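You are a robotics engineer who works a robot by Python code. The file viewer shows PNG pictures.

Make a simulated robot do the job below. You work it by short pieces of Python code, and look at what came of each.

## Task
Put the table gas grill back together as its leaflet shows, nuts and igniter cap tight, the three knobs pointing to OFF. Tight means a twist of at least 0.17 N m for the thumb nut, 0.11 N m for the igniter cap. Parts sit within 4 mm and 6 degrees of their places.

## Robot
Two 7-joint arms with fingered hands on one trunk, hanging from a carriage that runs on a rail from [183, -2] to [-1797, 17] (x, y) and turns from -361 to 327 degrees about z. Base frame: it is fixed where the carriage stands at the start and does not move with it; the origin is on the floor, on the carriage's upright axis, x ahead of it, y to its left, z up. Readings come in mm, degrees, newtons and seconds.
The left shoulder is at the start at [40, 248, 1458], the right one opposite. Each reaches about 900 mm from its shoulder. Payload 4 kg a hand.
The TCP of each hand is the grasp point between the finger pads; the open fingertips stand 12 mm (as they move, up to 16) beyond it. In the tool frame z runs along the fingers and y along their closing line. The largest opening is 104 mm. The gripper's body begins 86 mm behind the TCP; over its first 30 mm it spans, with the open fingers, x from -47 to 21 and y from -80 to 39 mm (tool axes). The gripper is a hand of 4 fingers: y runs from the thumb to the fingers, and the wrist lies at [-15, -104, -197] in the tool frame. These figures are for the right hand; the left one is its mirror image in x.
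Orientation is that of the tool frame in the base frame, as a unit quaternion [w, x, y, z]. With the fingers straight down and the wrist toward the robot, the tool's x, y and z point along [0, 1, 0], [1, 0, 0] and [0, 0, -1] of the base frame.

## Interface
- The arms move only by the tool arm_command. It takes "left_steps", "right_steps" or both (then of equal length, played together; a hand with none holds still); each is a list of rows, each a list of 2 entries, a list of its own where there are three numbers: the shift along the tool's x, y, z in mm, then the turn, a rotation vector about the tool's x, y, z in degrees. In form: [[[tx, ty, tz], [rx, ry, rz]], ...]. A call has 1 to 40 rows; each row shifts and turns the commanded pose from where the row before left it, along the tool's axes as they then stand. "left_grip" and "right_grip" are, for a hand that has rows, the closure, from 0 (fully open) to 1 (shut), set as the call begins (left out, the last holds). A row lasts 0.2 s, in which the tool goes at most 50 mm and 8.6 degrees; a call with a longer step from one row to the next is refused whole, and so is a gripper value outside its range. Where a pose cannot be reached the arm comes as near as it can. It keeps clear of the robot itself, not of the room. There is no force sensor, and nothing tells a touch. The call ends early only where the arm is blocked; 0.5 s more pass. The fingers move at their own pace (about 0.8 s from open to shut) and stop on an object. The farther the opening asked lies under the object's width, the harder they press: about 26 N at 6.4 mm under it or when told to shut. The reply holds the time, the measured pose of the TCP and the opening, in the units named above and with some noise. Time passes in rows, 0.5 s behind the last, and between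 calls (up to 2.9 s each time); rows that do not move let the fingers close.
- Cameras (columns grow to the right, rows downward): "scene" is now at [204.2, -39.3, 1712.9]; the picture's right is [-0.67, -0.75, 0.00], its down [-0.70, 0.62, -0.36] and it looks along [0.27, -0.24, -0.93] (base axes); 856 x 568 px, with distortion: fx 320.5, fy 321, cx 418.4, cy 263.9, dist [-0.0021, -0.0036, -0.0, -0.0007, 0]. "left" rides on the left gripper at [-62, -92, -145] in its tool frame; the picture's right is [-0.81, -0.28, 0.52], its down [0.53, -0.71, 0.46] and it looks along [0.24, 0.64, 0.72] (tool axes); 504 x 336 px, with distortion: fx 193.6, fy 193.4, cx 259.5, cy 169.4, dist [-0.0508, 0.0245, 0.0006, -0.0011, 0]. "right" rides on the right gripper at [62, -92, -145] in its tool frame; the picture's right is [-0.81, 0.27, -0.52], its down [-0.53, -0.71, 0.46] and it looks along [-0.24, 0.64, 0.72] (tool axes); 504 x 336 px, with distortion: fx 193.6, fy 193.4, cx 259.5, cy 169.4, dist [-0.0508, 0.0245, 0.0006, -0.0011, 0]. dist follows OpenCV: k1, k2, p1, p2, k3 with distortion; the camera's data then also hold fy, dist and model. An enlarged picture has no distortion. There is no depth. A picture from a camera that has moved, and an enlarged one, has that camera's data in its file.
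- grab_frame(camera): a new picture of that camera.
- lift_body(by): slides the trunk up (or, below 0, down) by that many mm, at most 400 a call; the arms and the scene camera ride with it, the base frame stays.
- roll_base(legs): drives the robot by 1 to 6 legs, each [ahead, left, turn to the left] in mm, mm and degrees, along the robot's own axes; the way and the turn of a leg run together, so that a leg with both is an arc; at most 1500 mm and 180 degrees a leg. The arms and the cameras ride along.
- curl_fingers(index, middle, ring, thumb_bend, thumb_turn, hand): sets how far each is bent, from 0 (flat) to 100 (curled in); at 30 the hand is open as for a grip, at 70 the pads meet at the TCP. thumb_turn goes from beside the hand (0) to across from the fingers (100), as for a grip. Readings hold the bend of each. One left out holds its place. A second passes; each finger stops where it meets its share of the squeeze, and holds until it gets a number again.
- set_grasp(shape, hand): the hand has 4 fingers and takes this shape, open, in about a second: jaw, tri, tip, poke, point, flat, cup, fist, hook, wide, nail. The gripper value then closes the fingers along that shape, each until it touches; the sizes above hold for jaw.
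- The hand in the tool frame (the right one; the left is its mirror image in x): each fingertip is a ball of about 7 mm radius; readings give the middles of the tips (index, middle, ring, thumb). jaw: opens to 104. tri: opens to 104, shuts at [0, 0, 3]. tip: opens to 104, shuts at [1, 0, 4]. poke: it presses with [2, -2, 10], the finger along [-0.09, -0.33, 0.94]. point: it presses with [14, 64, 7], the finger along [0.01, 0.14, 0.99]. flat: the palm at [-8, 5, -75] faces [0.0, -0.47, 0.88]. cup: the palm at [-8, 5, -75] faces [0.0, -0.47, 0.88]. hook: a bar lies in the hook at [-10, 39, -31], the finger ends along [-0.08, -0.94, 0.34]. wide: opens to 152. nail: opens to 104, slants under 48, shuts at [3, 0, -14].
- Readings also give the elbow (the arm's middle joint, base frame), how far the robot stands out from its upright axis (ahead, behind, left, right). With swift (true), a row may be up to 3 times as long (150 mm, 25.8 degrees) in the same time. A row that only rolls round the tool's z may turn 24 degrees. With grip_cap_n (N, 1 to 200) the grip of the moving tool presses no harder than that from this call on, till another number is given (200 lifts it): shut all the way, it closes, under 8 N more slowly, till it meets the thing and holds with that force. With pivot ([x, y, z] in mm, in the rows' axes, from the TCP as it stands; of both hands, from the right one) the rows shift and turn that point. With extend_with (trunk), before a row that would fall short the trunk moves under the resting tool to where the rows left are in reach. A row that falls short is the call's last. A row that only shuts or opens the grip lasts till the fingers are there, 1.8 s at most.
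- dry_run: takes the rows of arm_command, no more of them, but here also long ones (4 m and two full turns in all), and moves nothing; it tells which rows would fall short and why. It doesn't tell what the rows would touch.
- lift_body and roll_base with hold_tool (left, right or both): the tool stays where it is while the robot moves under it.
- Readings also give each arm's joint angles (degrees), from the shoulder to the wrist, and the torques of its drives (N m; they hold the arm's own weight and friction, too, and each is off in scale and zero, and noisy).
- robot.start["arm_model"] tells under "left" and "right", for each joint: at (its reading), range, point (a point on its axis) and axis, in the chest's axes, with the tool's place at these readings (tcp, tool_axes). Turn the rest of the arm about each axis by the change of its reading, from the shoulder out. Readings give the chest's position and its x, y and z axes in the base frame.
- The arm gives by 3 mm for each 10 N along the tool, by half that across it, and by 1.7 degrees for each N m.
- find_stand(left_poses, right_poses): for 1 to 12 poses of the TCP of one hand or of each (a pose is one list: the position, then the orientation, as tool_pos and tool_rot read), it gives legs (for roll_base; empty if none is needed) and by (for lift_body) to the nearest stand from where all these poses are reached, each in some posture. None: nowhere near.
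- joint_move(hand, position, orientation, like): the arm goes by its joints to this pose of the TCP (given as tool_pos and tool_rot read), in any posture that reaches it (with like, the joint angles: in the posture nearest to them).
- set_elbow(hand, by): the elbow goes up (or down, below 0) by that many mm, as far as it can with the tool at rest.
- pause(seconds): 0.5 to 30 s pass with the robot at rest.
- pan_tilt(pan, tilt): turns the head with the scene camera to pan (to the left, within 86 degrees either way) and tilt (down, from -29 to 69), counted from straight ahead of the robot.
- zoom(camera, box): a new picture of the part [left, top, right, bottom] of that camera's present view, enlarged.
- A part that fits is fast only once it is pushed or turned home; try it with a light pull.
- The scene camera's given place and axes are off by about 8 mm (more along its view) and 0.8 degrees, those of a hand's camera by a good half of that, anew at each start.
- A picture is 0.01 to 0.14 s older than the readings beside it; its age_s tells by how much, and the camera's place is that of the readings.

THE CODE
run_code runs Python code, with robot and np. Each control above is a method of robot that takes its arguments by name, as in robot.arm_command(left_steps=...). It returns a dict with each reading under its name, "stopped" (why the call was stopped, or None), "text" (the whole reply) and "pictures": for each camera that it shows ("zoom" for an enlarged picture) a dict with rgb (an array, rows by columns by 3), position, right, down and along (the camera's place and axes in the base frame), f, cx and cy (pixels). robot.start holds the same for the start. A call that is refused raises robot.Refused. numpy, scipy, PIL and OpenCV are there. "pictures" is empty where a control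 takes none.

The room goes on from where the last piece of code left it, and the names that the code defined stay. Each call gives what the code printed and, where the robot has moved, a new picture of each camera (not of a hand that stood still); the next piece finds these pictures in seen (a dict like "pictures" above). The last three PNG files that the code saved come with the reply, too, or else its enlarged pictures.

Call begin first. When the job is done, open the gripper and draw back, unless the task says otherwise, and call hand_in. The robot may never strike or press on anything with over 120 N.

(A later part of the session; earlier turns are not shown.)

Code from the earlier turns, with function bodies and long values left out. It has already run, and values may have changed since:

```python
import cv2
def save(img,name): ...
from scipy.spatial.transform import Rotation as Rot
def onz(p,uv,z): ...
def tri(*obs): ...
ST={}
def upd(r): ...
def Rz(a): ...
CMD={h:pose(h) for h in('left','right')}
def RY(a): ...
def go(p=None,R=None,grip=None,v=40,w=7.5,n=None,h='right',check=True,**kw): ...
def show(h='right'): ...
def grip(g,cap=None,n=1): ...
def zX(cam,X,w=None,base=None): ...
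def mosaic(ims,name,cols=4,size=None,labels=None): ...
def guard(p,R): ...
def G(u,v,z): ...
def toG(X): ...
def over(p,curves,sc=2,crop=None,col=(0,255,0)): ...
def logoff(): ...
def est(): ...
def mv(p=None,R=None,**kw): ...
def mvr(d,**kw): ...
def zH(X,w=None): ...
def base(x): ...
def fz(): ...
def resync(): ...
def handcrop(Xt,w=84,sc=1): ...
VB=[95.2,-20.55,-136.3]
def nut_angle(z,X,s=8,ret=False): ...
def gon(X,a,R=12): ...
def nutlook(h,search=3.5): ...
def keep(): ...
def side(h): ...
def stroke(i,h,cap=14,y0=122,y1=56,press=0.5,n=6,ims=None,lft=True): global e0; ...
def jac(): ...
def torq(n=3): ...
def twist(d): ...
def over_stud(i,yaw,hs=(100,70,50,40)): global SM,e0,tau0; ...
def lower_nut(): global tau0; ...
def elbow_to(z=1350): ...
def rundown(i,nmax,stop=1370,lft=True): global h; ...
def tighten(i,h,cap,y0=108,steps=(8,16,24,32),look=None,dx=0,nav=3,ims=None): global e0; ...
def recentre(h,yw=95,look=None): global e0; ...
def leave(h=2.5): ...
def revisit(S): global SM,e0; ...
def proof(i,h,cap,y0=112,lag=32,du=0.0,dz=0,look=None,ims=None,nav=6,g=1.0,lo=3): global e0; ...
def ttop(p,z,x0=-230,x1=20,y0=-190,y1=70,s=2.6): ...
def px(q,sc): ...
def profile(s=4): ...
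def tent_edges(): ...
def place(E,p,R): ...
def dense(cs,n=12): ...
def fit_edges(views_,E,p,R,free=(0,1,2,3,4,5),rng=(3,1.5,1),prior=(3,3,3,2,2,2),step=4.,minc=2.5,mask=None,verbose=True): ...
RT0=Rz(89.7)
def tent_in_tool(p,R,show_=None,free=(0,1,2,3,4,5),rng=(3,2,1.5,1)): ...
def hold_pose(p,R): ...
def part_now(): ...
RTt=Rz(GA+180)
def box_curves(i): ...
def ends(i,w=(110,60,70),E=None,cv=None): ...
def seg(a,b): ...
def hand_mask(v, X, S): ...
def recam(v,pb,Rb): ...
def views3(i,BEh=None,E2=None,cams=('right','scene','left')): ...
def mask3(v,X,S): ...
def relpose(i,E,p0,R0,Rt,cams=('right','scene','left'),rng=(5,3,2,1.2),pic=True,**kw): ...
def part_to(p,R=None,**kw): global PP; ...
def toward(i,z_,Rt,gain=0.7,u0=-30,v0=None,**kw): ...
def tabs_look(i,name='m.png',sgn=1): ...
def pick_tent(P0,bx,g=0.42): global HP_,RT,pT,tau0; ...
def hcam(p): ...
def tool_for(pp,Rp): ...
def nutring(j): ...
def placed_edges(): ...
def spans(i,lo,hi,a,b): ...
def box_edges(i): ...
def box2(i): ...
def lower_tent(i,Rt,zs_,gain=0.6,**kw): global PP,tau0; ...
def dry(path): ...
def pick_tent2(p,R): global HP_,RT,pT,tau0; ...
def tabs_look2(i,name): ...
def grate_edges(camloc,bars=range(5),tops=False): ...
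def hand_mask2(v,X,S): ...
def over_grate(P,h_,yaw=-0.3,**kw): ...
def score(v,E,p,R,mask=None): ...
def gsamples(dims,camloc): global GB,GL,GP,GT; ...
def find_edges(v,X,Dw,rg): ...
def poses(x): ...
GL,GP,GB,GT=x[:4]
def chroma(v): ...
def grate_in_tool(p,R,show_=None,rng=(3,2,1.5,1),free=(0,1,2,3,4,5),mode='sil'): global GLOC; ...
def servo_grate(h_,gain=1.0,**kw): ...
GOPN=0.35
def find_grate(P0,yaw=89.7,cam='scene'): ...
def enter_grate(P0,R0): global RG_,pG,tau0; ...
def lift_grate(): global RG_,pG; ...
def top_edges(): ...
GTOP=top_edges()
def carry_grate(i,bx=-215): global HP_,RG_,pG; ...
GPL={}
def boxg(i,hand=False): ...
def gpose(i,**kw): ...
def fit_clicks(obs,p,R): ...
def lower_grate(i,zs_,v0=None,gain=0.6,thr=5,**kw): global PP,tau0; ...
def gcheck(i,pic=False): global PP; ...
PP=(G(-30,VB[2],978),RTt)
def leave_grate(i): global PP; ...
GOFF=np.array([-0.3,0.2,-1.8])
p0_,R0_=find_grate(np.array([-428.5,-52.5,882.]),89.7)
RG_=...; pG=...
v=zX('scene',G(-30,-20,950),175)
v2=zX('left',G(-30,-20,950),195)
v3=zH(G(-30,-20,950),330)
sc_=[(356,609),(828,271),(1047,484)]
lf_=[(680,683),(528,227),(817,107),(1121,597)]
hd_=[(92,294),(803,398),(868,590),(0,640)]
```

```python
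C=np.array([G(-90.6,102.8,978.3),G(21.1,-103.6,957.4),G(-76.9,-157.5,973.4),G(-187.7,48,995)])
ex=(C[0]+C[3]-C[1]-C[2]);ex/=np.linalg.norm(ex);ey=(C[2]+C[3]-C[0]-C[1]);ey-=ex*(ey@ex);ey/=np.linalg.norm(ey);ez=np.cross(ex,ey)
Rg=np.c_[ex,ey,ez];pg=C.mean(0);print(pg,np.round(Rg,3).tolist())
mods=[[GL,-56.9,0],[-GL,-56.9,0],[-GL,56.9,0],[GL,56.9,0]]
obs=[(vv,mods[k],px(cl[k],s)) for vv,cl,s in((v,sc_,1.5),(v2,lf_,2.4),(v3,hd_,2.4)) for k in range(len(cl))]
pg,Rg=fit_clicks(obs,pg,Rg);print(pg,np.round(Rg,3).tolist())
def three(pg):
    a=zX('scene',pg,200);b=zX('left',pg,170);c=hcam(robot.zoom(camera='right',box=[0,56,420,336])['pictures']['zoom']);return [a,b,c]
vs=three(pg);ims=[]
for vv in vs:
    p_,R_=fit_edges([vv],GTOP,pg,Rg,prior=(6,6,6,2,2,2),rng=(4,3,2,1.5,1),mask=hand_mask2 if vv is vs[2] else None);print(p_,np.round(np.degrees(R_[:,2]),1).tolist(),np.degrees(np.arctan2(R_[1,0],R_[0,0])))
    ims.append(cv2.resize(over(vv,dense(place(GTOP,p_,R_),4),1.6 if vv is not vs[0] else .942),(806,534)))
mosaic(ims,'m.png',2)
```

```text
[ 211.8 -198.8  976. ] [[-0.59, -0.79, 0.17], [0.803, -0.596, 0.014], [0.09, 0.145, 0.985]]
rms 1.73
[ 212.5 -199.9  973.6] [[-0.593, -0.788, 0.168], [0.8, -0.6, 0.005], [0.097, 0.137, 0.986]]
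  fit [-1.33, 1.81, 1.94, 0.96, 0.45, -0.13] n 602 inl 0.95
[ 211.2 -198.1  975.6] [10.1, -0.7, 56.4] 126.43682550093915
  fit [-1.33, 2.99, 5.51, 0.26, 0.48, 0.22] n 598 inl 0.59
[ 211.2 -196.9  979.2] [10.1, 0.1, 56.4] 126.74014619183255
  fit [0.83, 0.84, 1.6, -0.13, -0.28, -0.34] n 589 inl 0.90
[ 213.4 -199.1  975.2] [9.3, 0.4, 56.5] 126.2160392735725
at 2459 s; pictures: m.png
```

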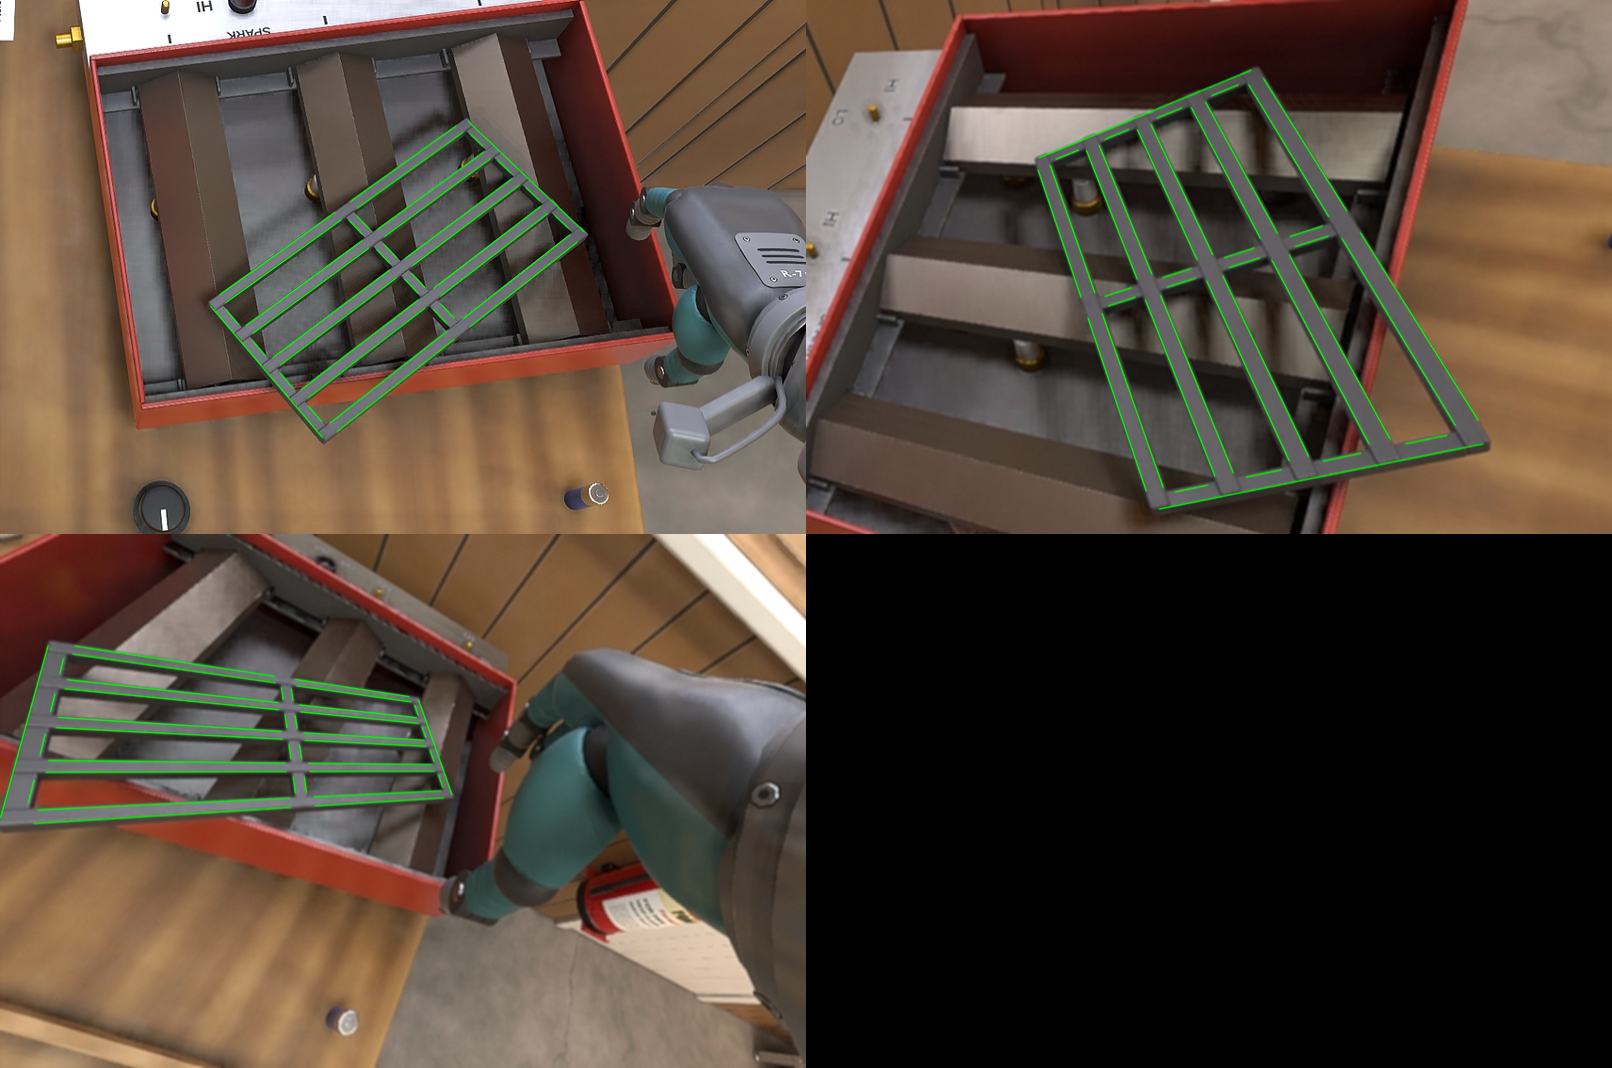

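```python
pg=np.array([212.,-198.7,975.3]);Rg=R_.copy()
p_,R_=fit_edges([vs[0],vs[2]],GTOP,pg,Rg,prior=(6,6,6,2,2,2),rng=(3,2,1.5,1));pg,Rg=p_,R_;print(pg,np.round(Rg,3).tolist())
upd(robot.set_grasp(shape='wide',hand='right'));print(ST['right_opening'],ST['right_fingertips'])
ims=[]
for g in (0.1,0.15,0.2,0.25,0.3):
    grip(g,n=2);print(g,ST['right_opening'],ST['right_fingertips'])
    if g in(0.15,0.25):
        ims.append(cv2.resize(zX('left',est()[0]+[0,0,30],170)['rgb'],(806,534)));ims.append(cv2.resize(zX('scene',est()[0]+[0,0,30],170)['rgb'],(806,534)))
mosaic(ims,'m.png',2)
```

```text
fit [-0.73, 0.28, 2.52, -0.26, 0.72, 0.2] n 1128 inl 0.90
[ 211.3 -198.4  977.8] [[-0.59, -0.788, 0.176], [0.802, -0.598, 0.012], [0.096, 0.148, 0.984]]
149.0 [[6.4, 81.0, -12.8], [-10.9, 80.7, -11.5], [-27.8, 77.5, -13.9], [-1.1, -83.2, -12.8]]
0.1 137.5 [[5.6, 75.2, -8.0], [-10.3, 75.0, -6.9], [-26.1, 75.4, -10.0], [-0.8, -76.0, -8.3]]
0.15 129.4 [[6.1, 71.4, -5.3], [-10.8, 71.5, -3.7], [-26.4, 71.9, -6.8], [0.3, -72.0, -5.7]]
0.2 121.4 [[6.1, 67.2, -3.1], [-10.3, 66.8, -0.4], [-26.1, 68.1, -5.3], [0.2, -66.8, -3.2]]
0.25 112.8 [[6.3, 62.8, 0.1], [-10.8, 64.3, 1.2], [-27.0, 63.9, -3.0], [-0.7, -64.0, -1.0]]
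0.3 105.6 [[5.2, 58.5, 2.4], [-10.3, 60.2, 3.9], [-27.6, 61.7, -0.5], [-0.2, -60.1, 1.6]]
at 2466 s; pictures: scene, right, m.png
```

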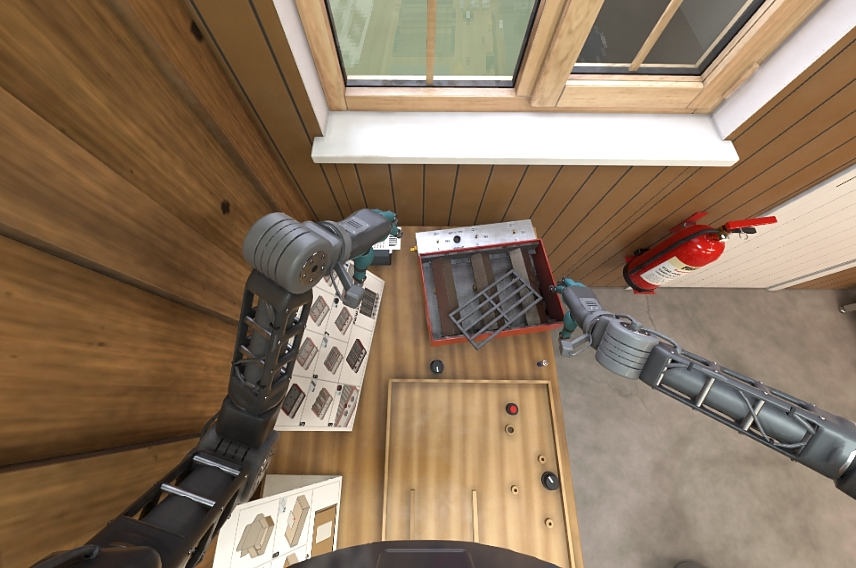

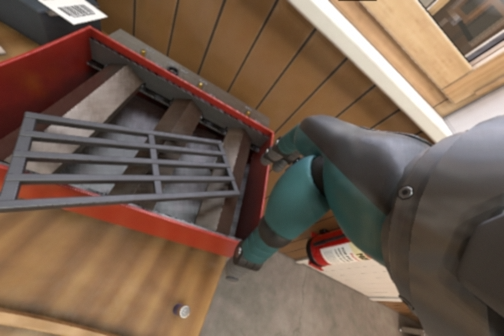

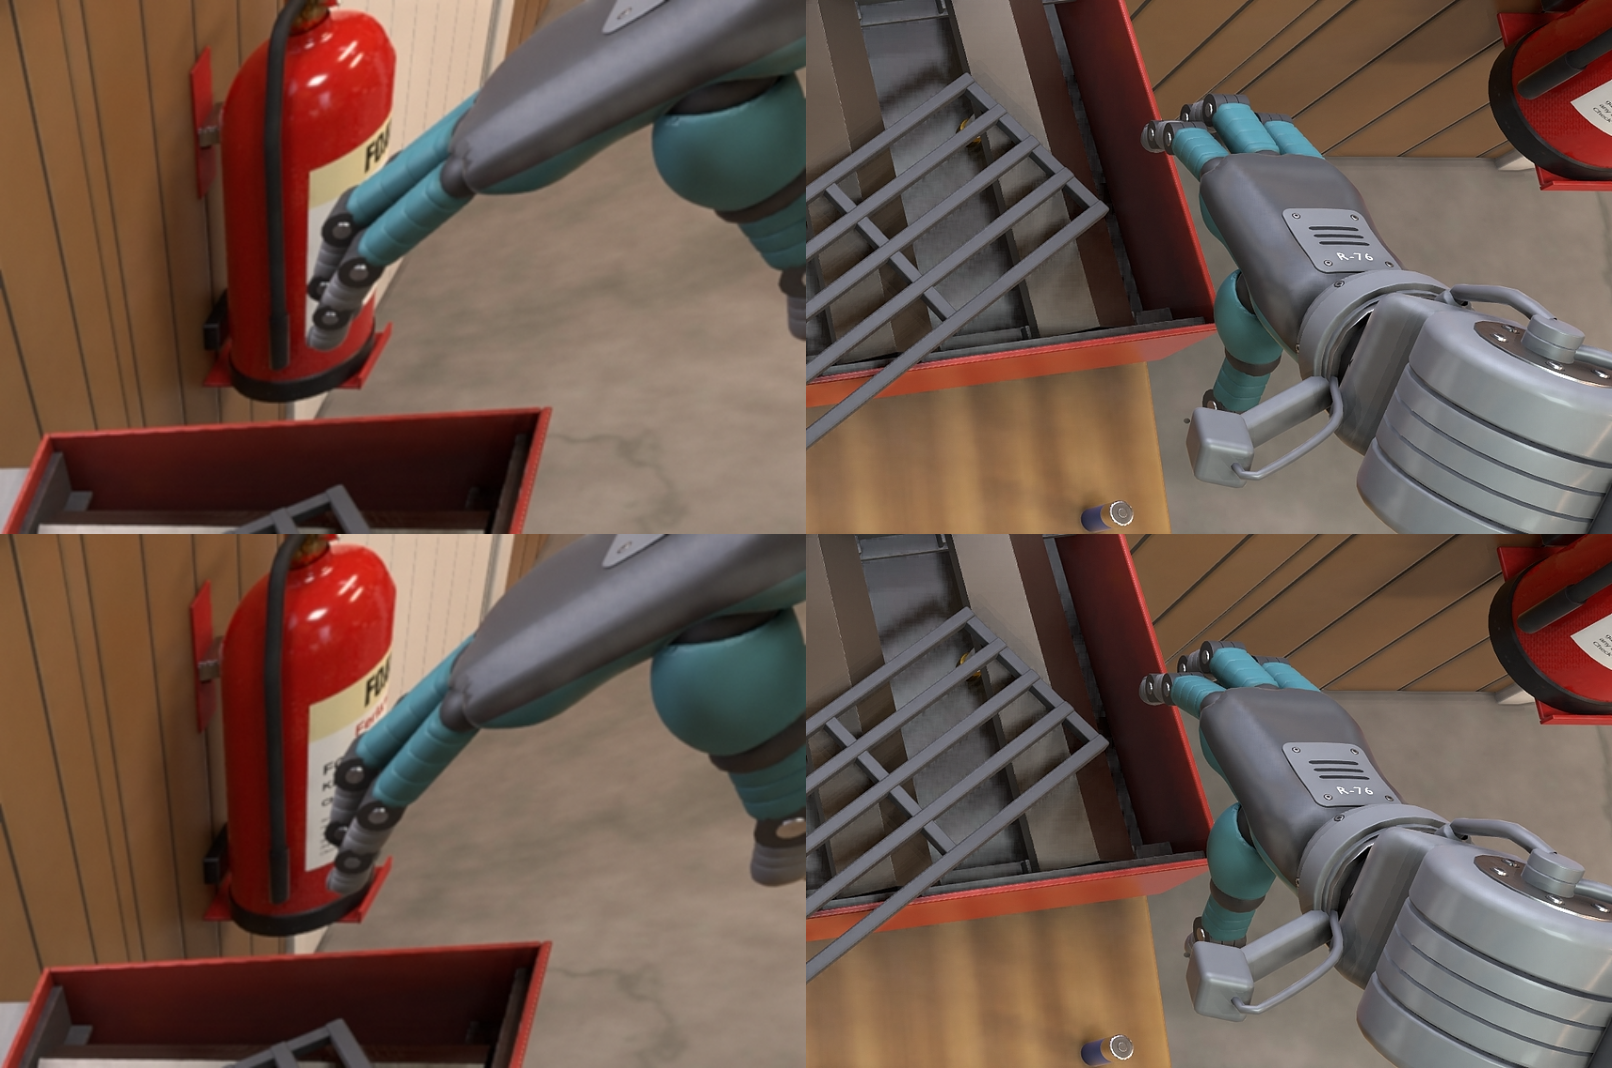

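```python
upd(robot.set_grasp(shape='tip',hand='right'));grip(0.35,cap=17,n=3);print(ST['right_opening'],ST['right_fingertips'])
GTILT=Rz(-17.5)
def grasp_pose(p,R,h_):
    A=R@RT0.T@RY(0);return p-A@(GOFF+[0,0,h_]),A@GTILT
def servo2(h_,gain=1.0,rg=0.6,**kw):
    pe,Re=est();pt,Rt=grasp_pose(pG,RG_,h_);L=Re@GTILT.T;d=L.T@(pt-pe)*[gain,gain,1]
    D=Rot.from_rotvec(rg*Rot.from_matrix(Rt@Re.T).as_rotvec()).as_matrix();pc,Rc=CMD['right'];guard(pc+L@d,D@Rc)
    go(pc+L@d,D@Rc,**kw);return logoff()
pG,RG_=pg.copy()-[0,0,1.5],Rg.copy()
print(dry([grasp_pose(pG,RG_,100),grasp_pose(pG,RG_,0)]))
resync();mv(*grasp_pose(pG,RG_,100),v=25,w=5);show()
for h_ in(60,35): mv(*grasp_pose(pG,RG_,h_),v=15)
show();ims=[];pG,RG_=grate_in_tool(pG,RG_,ims,rng=(4,3,2,1.5,1),mode='top');pG,RG_=grate_in_tool(pG,RG_,ims,rng=(2,1.5,1),mode='top');print(pG);mosaic(ims[1:],'m.png',2)
```

```text
69.0 [[-0.5, 41.0, 3.8], [-8.9, -4.1, -46.8], [-24.7, -7.0, -54.8], [0.6, -42.2, 3.6]]
every row is in reach
right fingertips at the last pose, as now bent (base frame): [[233.0, -165.0, 966.0], [224.0, -207.0, 1020.0], [236.0, -218.0, 1026.0], [186.0, -233.0, 976.0]]
t 2471.9 pos [ 228.2 -196.5 1071.6] yaw 54.8 err [ 0.   0.7 -1.4] [0.26, 0.01, -0.25] open 69.0 q [39.8, 54.8, -70.8, 97.5, 76.9, -43.4, -18.6] elb [-41.2, -495.5, 1403.8]
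t 2473.9 pos [ 217.  -197.8 1009.5] yaw 54.9 err [0.2 0.1 0.4] [0.09, 0.19, -0.13] open 69.0 q [36.6, 50.6, -73.9, 89.5, 77.2, -37.1, -23.6] elb [-42.8, -477.7, 1383.7]
  fit [-0.11, 1.33, 0.93, 0.56, -1.35, -0.08] n 423 inl 0.81
  grate in level tool frame [ 0.6  0.5 31.9] long axis [0.2, 0.5] up [0.5, -1.4]
  fit [-0.01, -0.01, 0.04, -0.02, -0.01, -0.01] n 423 inl 0.81
  grate in level tool frame [ 0.6  0.5 31.8] long axis [0.2, 0.5] up [0.5, -1.4]
[ 211.2 -197.1  977.3]
at 2474 s; pictures: scene, right, m.png
```

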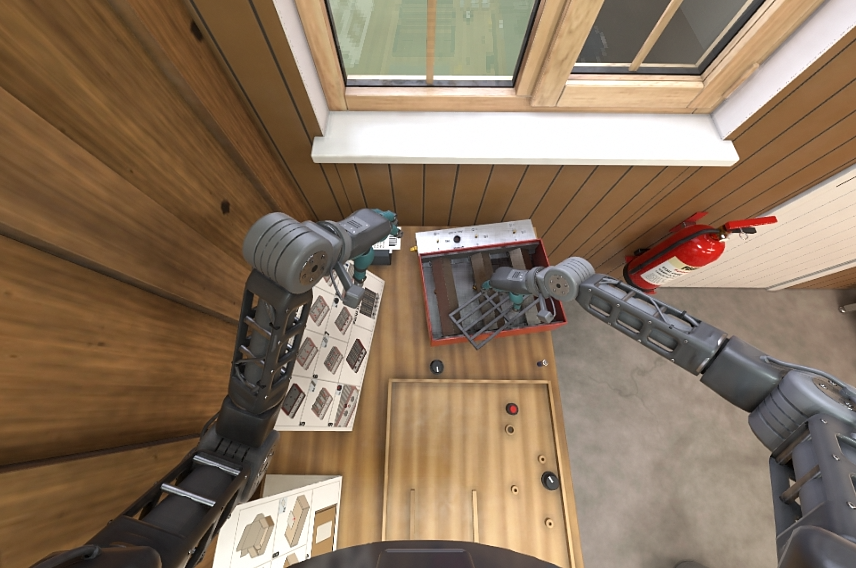

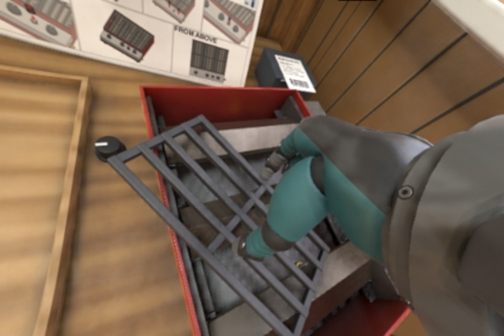

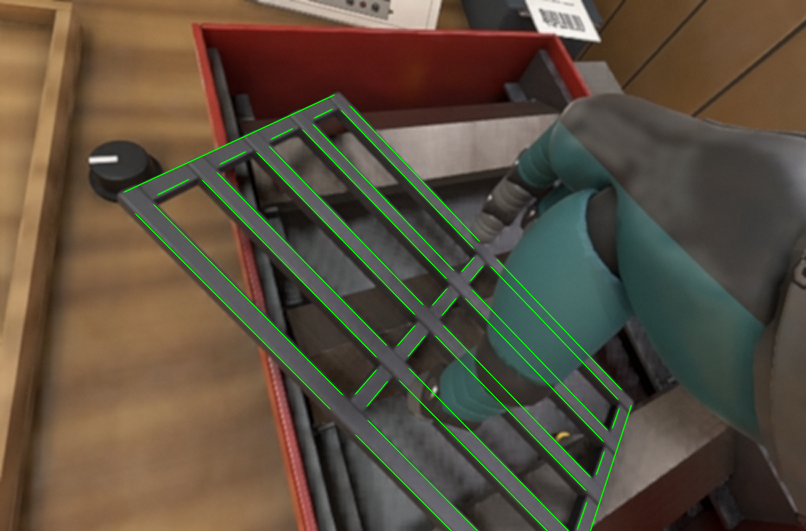

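```python
def gt(show_=None,rng=(2.5,1.5,1)):
    global pG,RG_
    pG,RG_=grate_in_tool(pG,RG_,show_,rng=rng,mode='top')
servo2(21,v=6);gt();servo2(15,0.7,v=3);gt();tau0=torq(2)
for h_ in(12,9):
    servo2(h_,0.5,rg=0.3,v=2);f=fz();print(h_,f);gt()
ims=[handcrop([0,0,3],130,1.6),cv2.resize(zX('left',pG,85)['rgb'],(806,534)),cv2.resize(zX('scene',pG,143)['rgb'],(806,534))];gt(ims);mosaic(ims,'m.png',2)
```

```text
fit [0.57, 1.25, 0.4, 0.13, -0.06, -0.02] n 408 inl 0.80
  grate in level tool frame [ 0.3  1.5 18.8] long axis [0.2, 0.1] up [0.1, -0.7]
  fit [0.69, -0.3, -0.93, 0.34, 0.1, -0.02] n 406 inl 0.81
  grate in level tool frame [-0.8  0.8 14. ] long axis [0.2, -0.4] up [-0.4, -0.4]
12 [-0.6 -0.6  0.3]
  fit [-0.23, 0.13, 0.72, -0.47, -0.21, 0.03] n 401 inl 0.78
  grate in level tool frame [-0.3  0.1  9.7] long axis [0.3, 0.2] up [0.2, -0.2]
9 [-0.2 -0.1 -0. ]
  fit [-0.13, 1.47, -0.29, 0.06, -0.16, 0.01] n 405 inl 0.80
  grate in level tool frame [1.1 1.1 7.4] long axis [0.2, 0.1] up [0.1, -0.3]
  fit [-0.03, -0.01, 0.07, -0.05, 0.05, -0.0] n 405 inl 0.80
  grate in level tool frame [1.1 1.  7.3] long axis [0.2, 0.2] up [0.2, -0.2]
at 2477 s; pictures: scene, right, m.png
```

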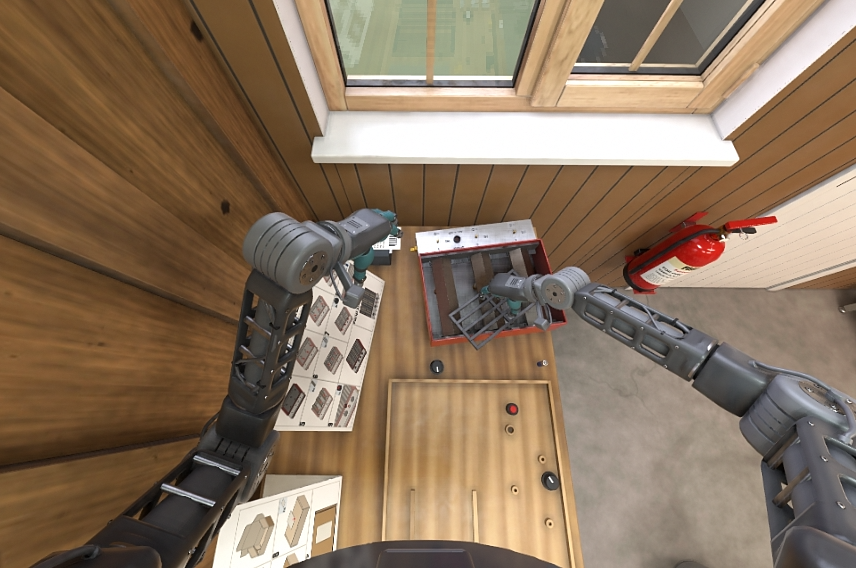

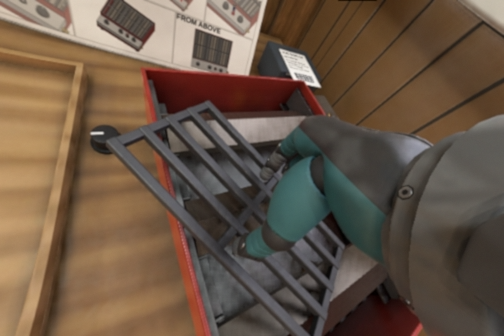

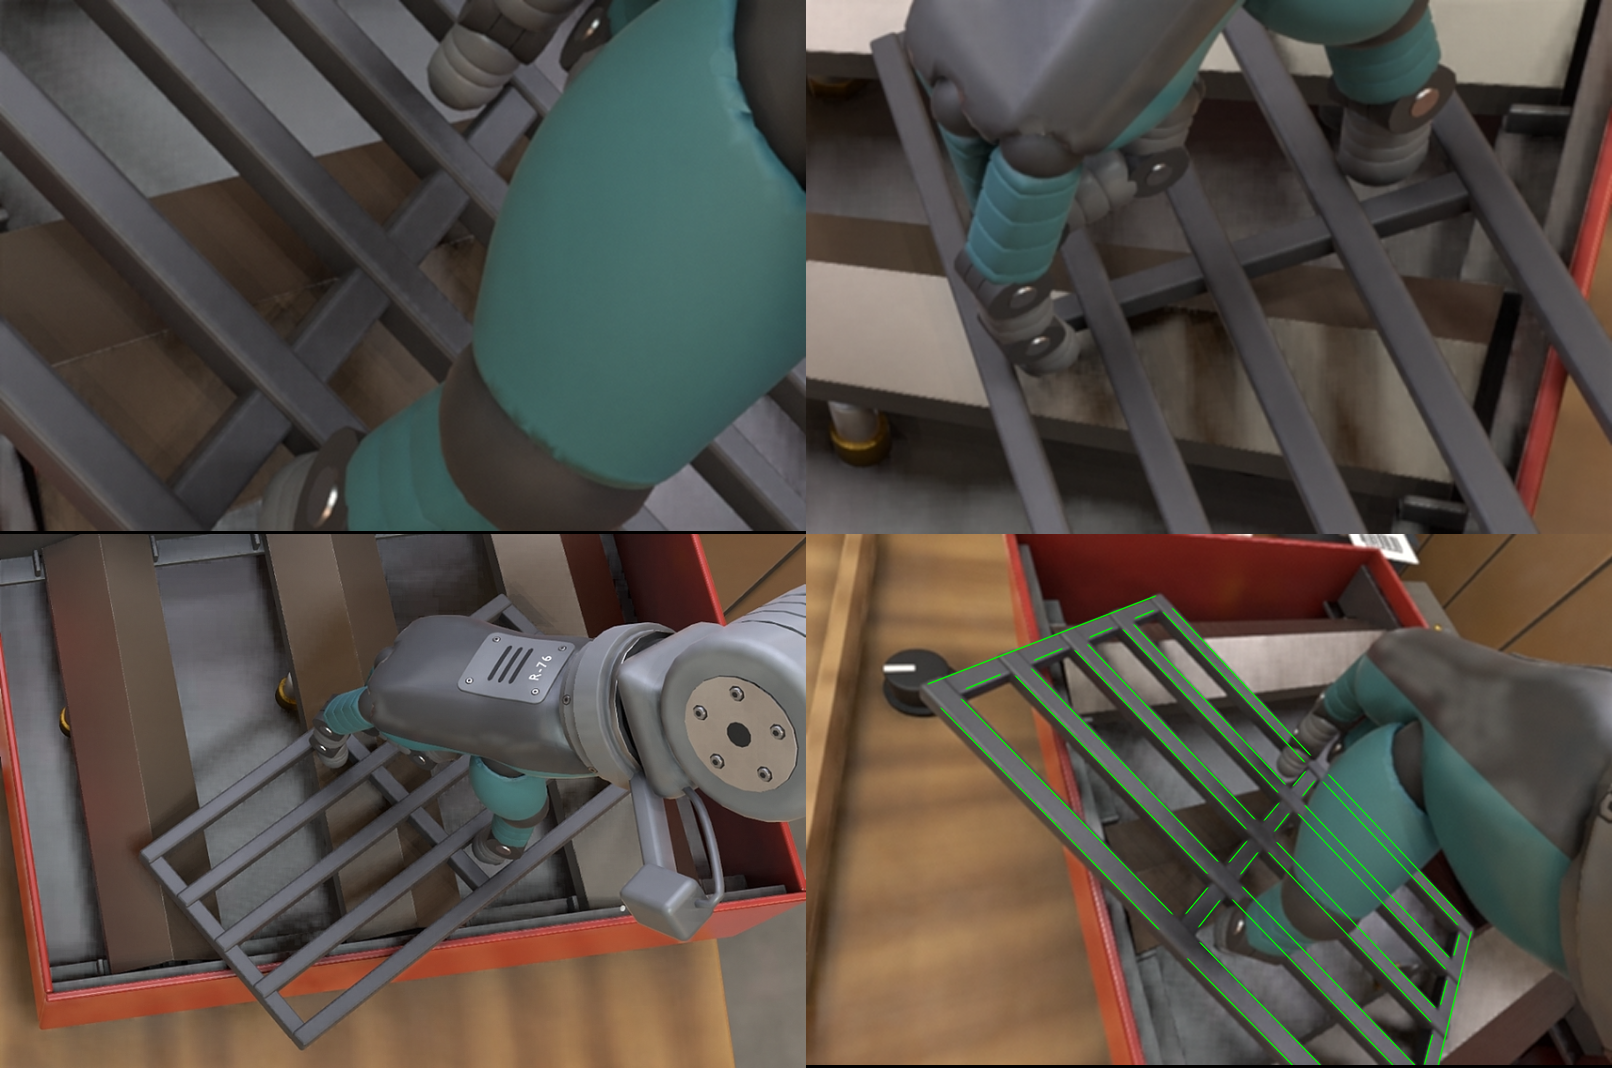

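```python
for h_ in(6.5,4,2,0):
    servo2(h_,0.5,rg=0.3,v=2);f=fz();print(h_,f);gt()
    if f[2]>4: break
print(ST['right_fingertips'],pG)
ims=[handcrop([0,0,3],150,1.6),cv2.resize(zX('left',pG,85)['rgb'],(806,534)),cv2.resize(zX('scene',pG,143)['rgb'],(806,534))];gt(ims);mosaic(ims,'m.png',2)
```

```text
6.5 [-0.7 -1.   1.3]
  fit [0.43, -0.89, -0.48, -0.01, -0.02, -0.01] n 399 inl 0.79
  grate in level tool frame [-0.6  0.9  5. ] long axis [0.2, 0.1] up [0.1, -0.2]
4 [-0.7 -1.2  1. ]
  fit [-0.02, -0.33, 0.15, 0.02, -0.03, -0.01] n 396 inl 0.75
  grate in level tool frame [-0.8  0.3  1.9] long axis [0.3, 0.1] up [0.1, -0.2]
2 [-1.2 -0.9  1.2]
  fit [-0.19, -0.1, 0.17, 0.0, -0.0, -0.08] n 389 inl 0.76
  grate in level tool frame [-0.5  0.4 -0. ] long axis [0.3, 0.2] up [0.2, -0.1]
0 [-0.7 -0.4 -0.7]
  fit [-0.46, 0.03, 0.2, -0.16, -0.14, -0.07] n 385 inl 0.73
  grate in level tool frame [-0.   0.3 -1.9] long axis [0.4, 0.4] up [0.4, -0.2]
[[-0.3, 40.7, 4.1], [-8.9, -4.1, -46.8], [-24.7, -7.0, -54.8], [0.6, -42.2, 3.6]] [ 211.8 -195.8  977.3]
  fit [-0.01, 0.0, 0.01, -0.01, 0.01, 0.0] n 383 inl 0.75
  grate in level tool frame [-0.   0.3 -1.9] long axis [0.4, 0.4] up [0.4, -0.1]
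at 2480 s; pictures: scene, right, m.png
```

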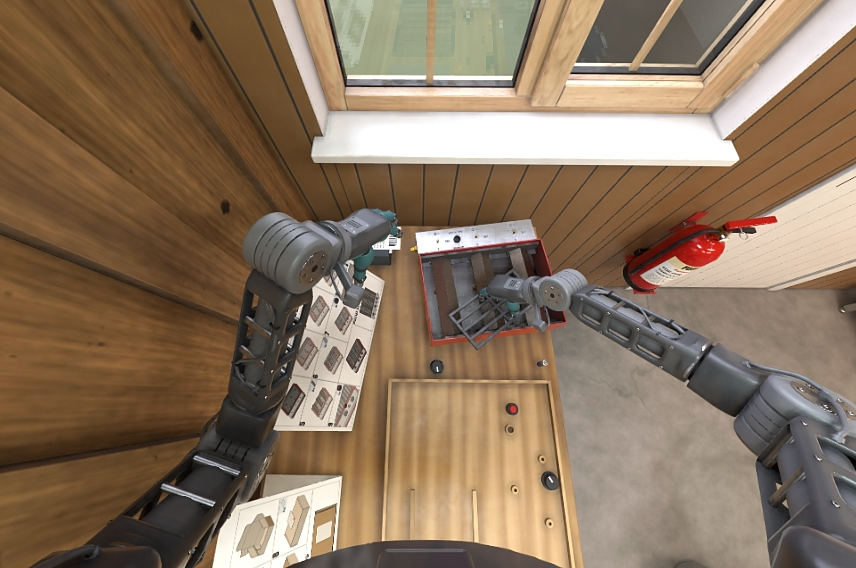

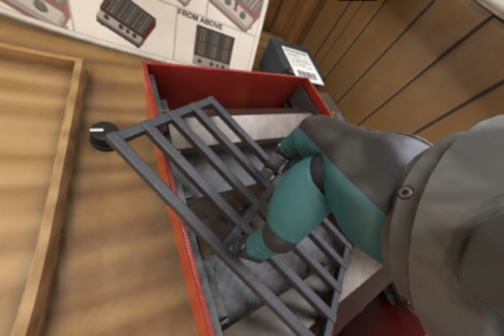

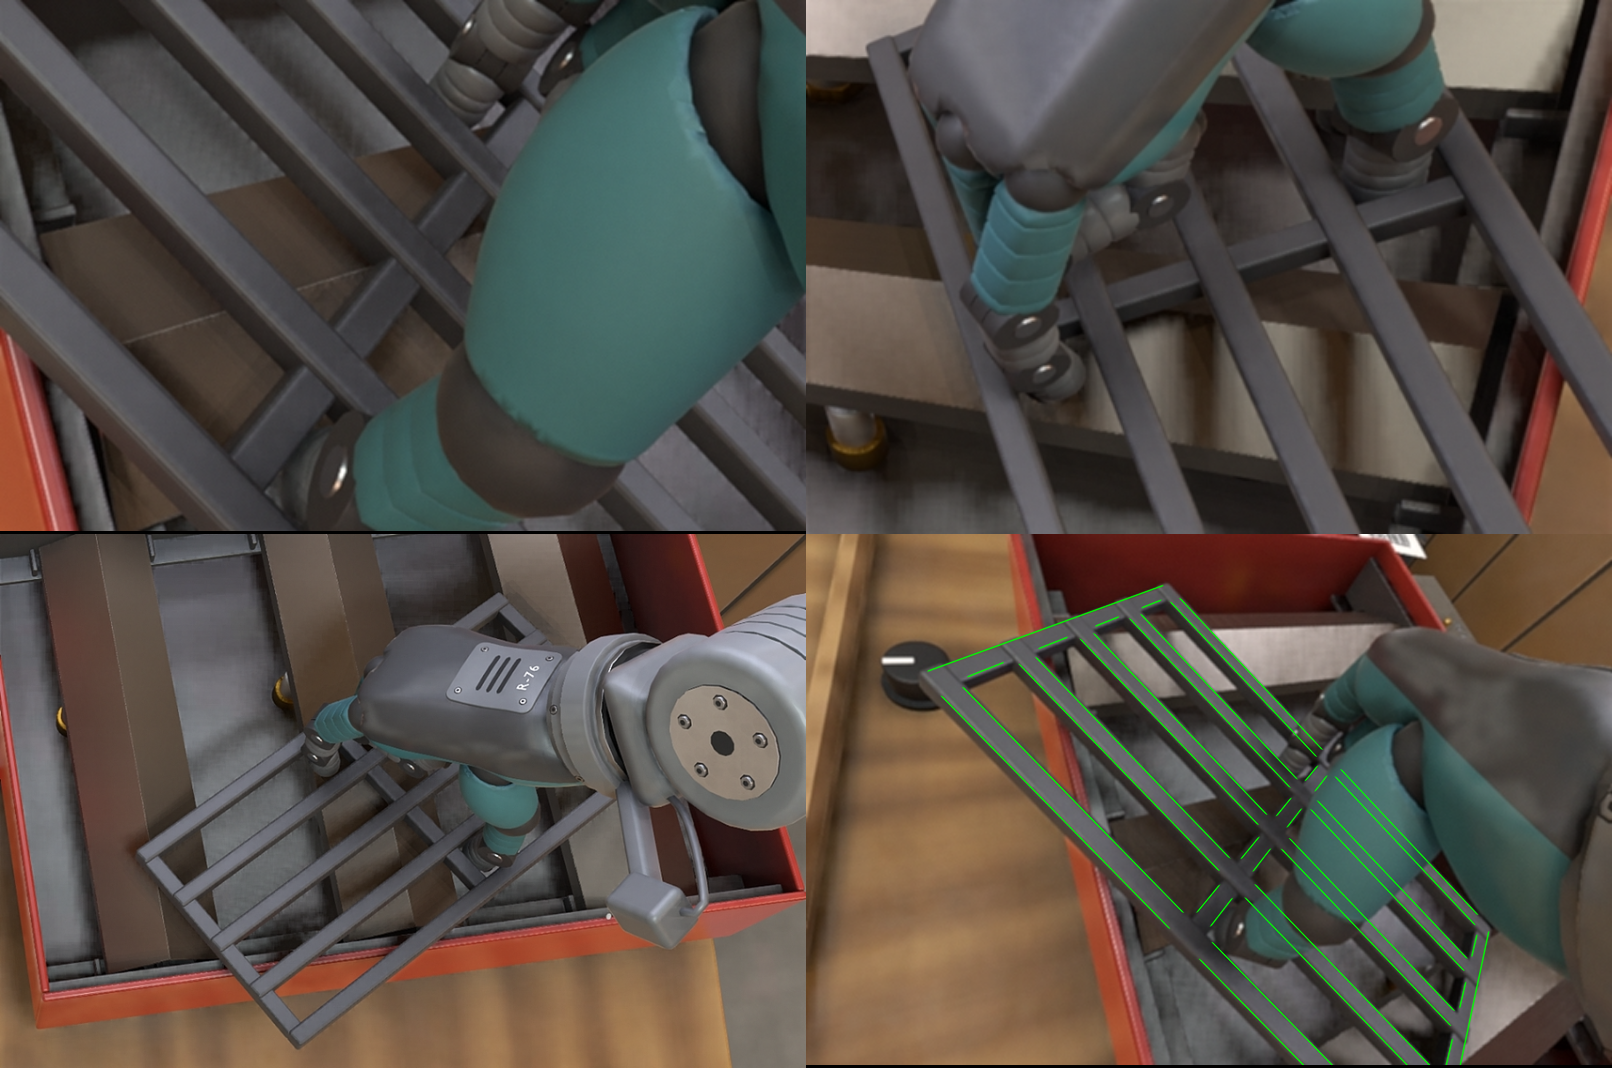

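```python
grip(1.0,cap=17,n=3);print(ST['right_opening'],ST['right_fingertips'],fz());gt()
for k in range(4):
    go(CMD['right'][0]+[0,0,3.5],v=2);logoff();print(fz());pG=pG+[0,0,3];gt(rng=(4,3,2,1.5,1))
print(ST['right_opening'],ST['right_fingertips'],pG)
ims=[handcrop([0,0,3],150,1.6),cv2.resize(zX('left',pG,140)['rgb'],(806,534)),cv2.resize(zX('scene',pG,143)['rgb'],(806,534))];gt(ims);mosaic(ims,'m.png',2)
```

```text
58.9 [[0.0, 32.8, 4.5], [-9.3, -2.6, -49.6], [-24.9, -6.9, -57.2], [1.0, -39.5, 2.4]] [ 1.8  0.8 -1.6]
  fit [-0.43, -0.59, -0.24, 0.24, 0.08, 0.1] n 387 inl 0.77
  grate in level tool frame [-0.2 -0.3 -1.6] long axis [0.2, 0.2] up [0.2, -0.2]
[ 0.4  0.5 -6.1]
  fit [0.22, 0.18, -0.89, 0.15, 0.03, 2.24] n 385 inl 0.78
  grate in level tool frame [-0.7  0.1 -0.8] long axis [-2.0, 0.3] up [0.3, -0.1]
[ 0.4  0.8 -9.2]
  fit [-0.56, 0.72, -0.77, -0.22, 0.48, 0.32] n 389 inl 0.79
  grate in level tool frame [-0.1 -0.  -0.1] long axis [-2.3, 0.2] up [0.2, 0.5]
[-0.  -0.3 -7.6]
  fit [-0.14, -0.16, 0.43, 0.02, -0.33, 0.01] n 388 inl 0.77
  grate in level tool frame [-0.1  0.   0. ] long axis [-2.3, 0.3] up [0.4, 0.3]
[ 0.2 -0.3 -8.2]
  fit [0.06, -0.1, 0.54, -0.2, 0.14, 0.05] n 387 inl 0.81
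  grate in level tool frame [-0.1 -0.1 -0.1] long axis [-2.3, 0.4] up [0.4, 0.6]
52.5 [[-0.2, 30.5, 3.8], [-8.8, -1.9, -59.1], [-24.8, -4.2, -66.3], [-0.6, -37.8, 2.5]] [ 210.9 -195.8  988.4]
  fit [-0.0, 0.01, 0.0, -0.01, -0.01, -0.01] n 387 inl 0.79
  grate in level tool frame [-0.1 -0.1 -0.1] long axis [-2.3, 0.4] up [0.4, 0.6]
at 2485 s; pictures: scene, right, m.png
```

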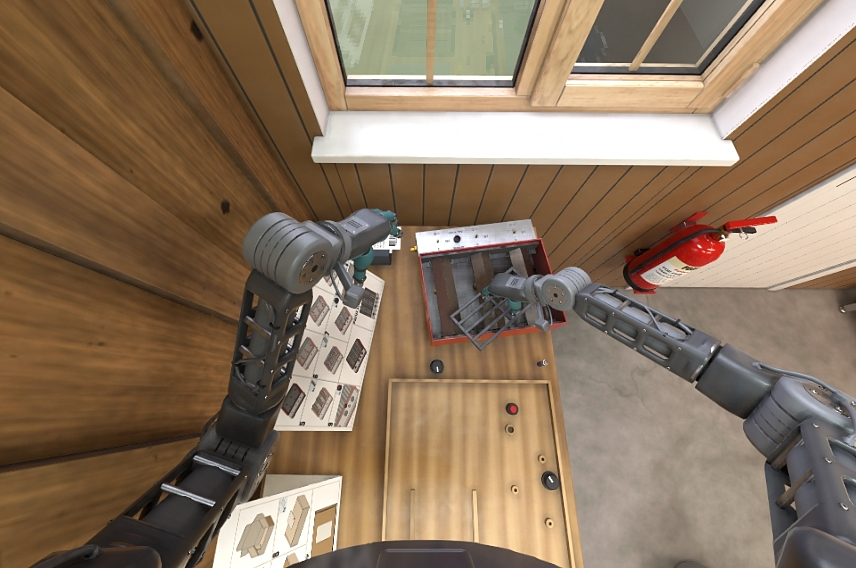

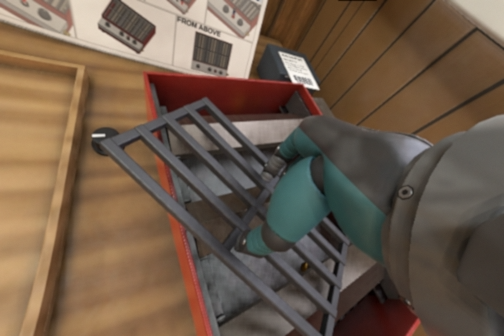

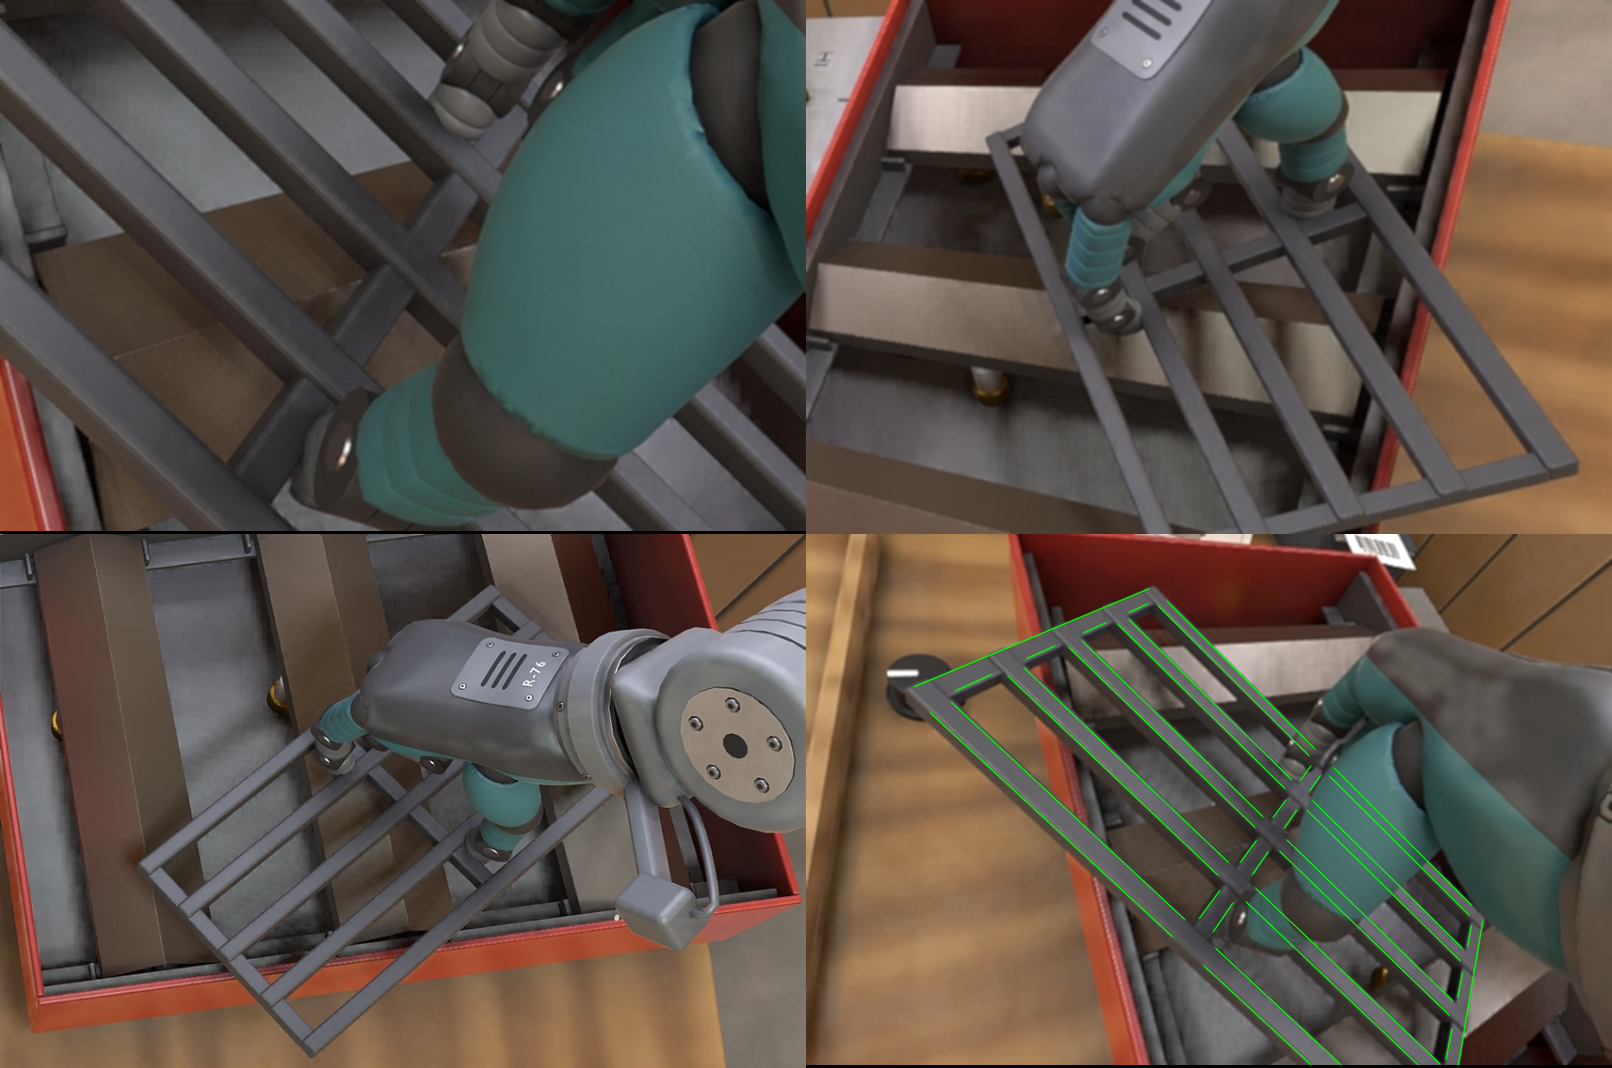

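```python
HP_=hold_pose(pG,RG_)
Rlev=Rz(np.degrees(np.arctan2(RG_[1,0],RG_[0,0])))
path=[tool_for(pG+[0,0,15],RG_),tool_for(G(-50,-40,1004),Rlev),tool_for(G(-29.5,-80,1004),RTt),tool_for(G(-29.5,VB[2],1000),RTt),tool_for(G(-29.5,VB[2],975),RTt)]
print(dry(path))
def chk():
    global pG,RG_,HP_
    pG,RG_=part_now();gt();HP_=hold_pose(pG,RG_)
mv(*path[0],v=5);chk();mv(*path[1],v=8,w=2);chk();mv(*path[2],v=8,w=3.5);chk();mv(*tool_for(G(-29.5,VB[2],1000),RTt),v=8);chk();show()
PP=(pG,RG_);PP=gpose(2,rng=(4,3,2,1.2))
```

```text
every row is in reach
right fingertips at the last pose, as now bent (base frame): [[267.0, -271.0, 971.0], [289.0, -298.0, 1034.0], [304.0, -293.0, 1041.0], [294.0, -334.0, 971.0]]
  fit [0.06, 0.06, -0.02, 0.19, -0.01, -0.0] n 387 inl 0.74
  grate in level tool frame [-0.  -0.1 -0.1] long axis [-2.3, 0.2] up [0.3, 0.4]
  fit [-0.19, 0.63, -0.43, -0.96, -1.41, -1.29] n 379 inl 0.83
  grate in level tool frame [0.6 0.2 0.3] long axis [-1.0, 1.9] up [1.9, -0.1]
  fit [1.06, 0.18, -0.35, -0.19, -0.47, 1.45] n 388 inl 0.78
  grate in level tool frame [-0.5  0.2  0.7] long axis [-2.5, 2.3] up [2.3, 0.1]
  fit [0.15, -0.47, -0.11, 0.04, -0.21, -0.07] n 376 inl 0.82
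  grate in level tool frame [-0.6 -0.3  0.8] long axis [-2.4, 2.5] up [2.5, 0.1]
t 2493.2 pos [ 278.4 -297.3 1002.4] yaw 112.8 err [-1.4  2.   1.7] [-0.06, -0.25, -0.09] open 51.7 q [47.4, 32.7, -68.2, 41.1, 104.7, -78.2, -118.1] elb [36.6, -396.3, 1374.3]
  fit [1.36, -1.1, 0.61, -0.91, 1.39, -0.19] n 1454 inl 0.50
  part at [ -28.5 -137.7 1001.3] rot [-0.8  1.2 -0.2] cam shifts [[0.5, 3.8, -1.5], [0.2, -0.6, 0.0], [0.6, -0.7, 0.0]]
at 2493 s; pictures: scene, right, m.png
```

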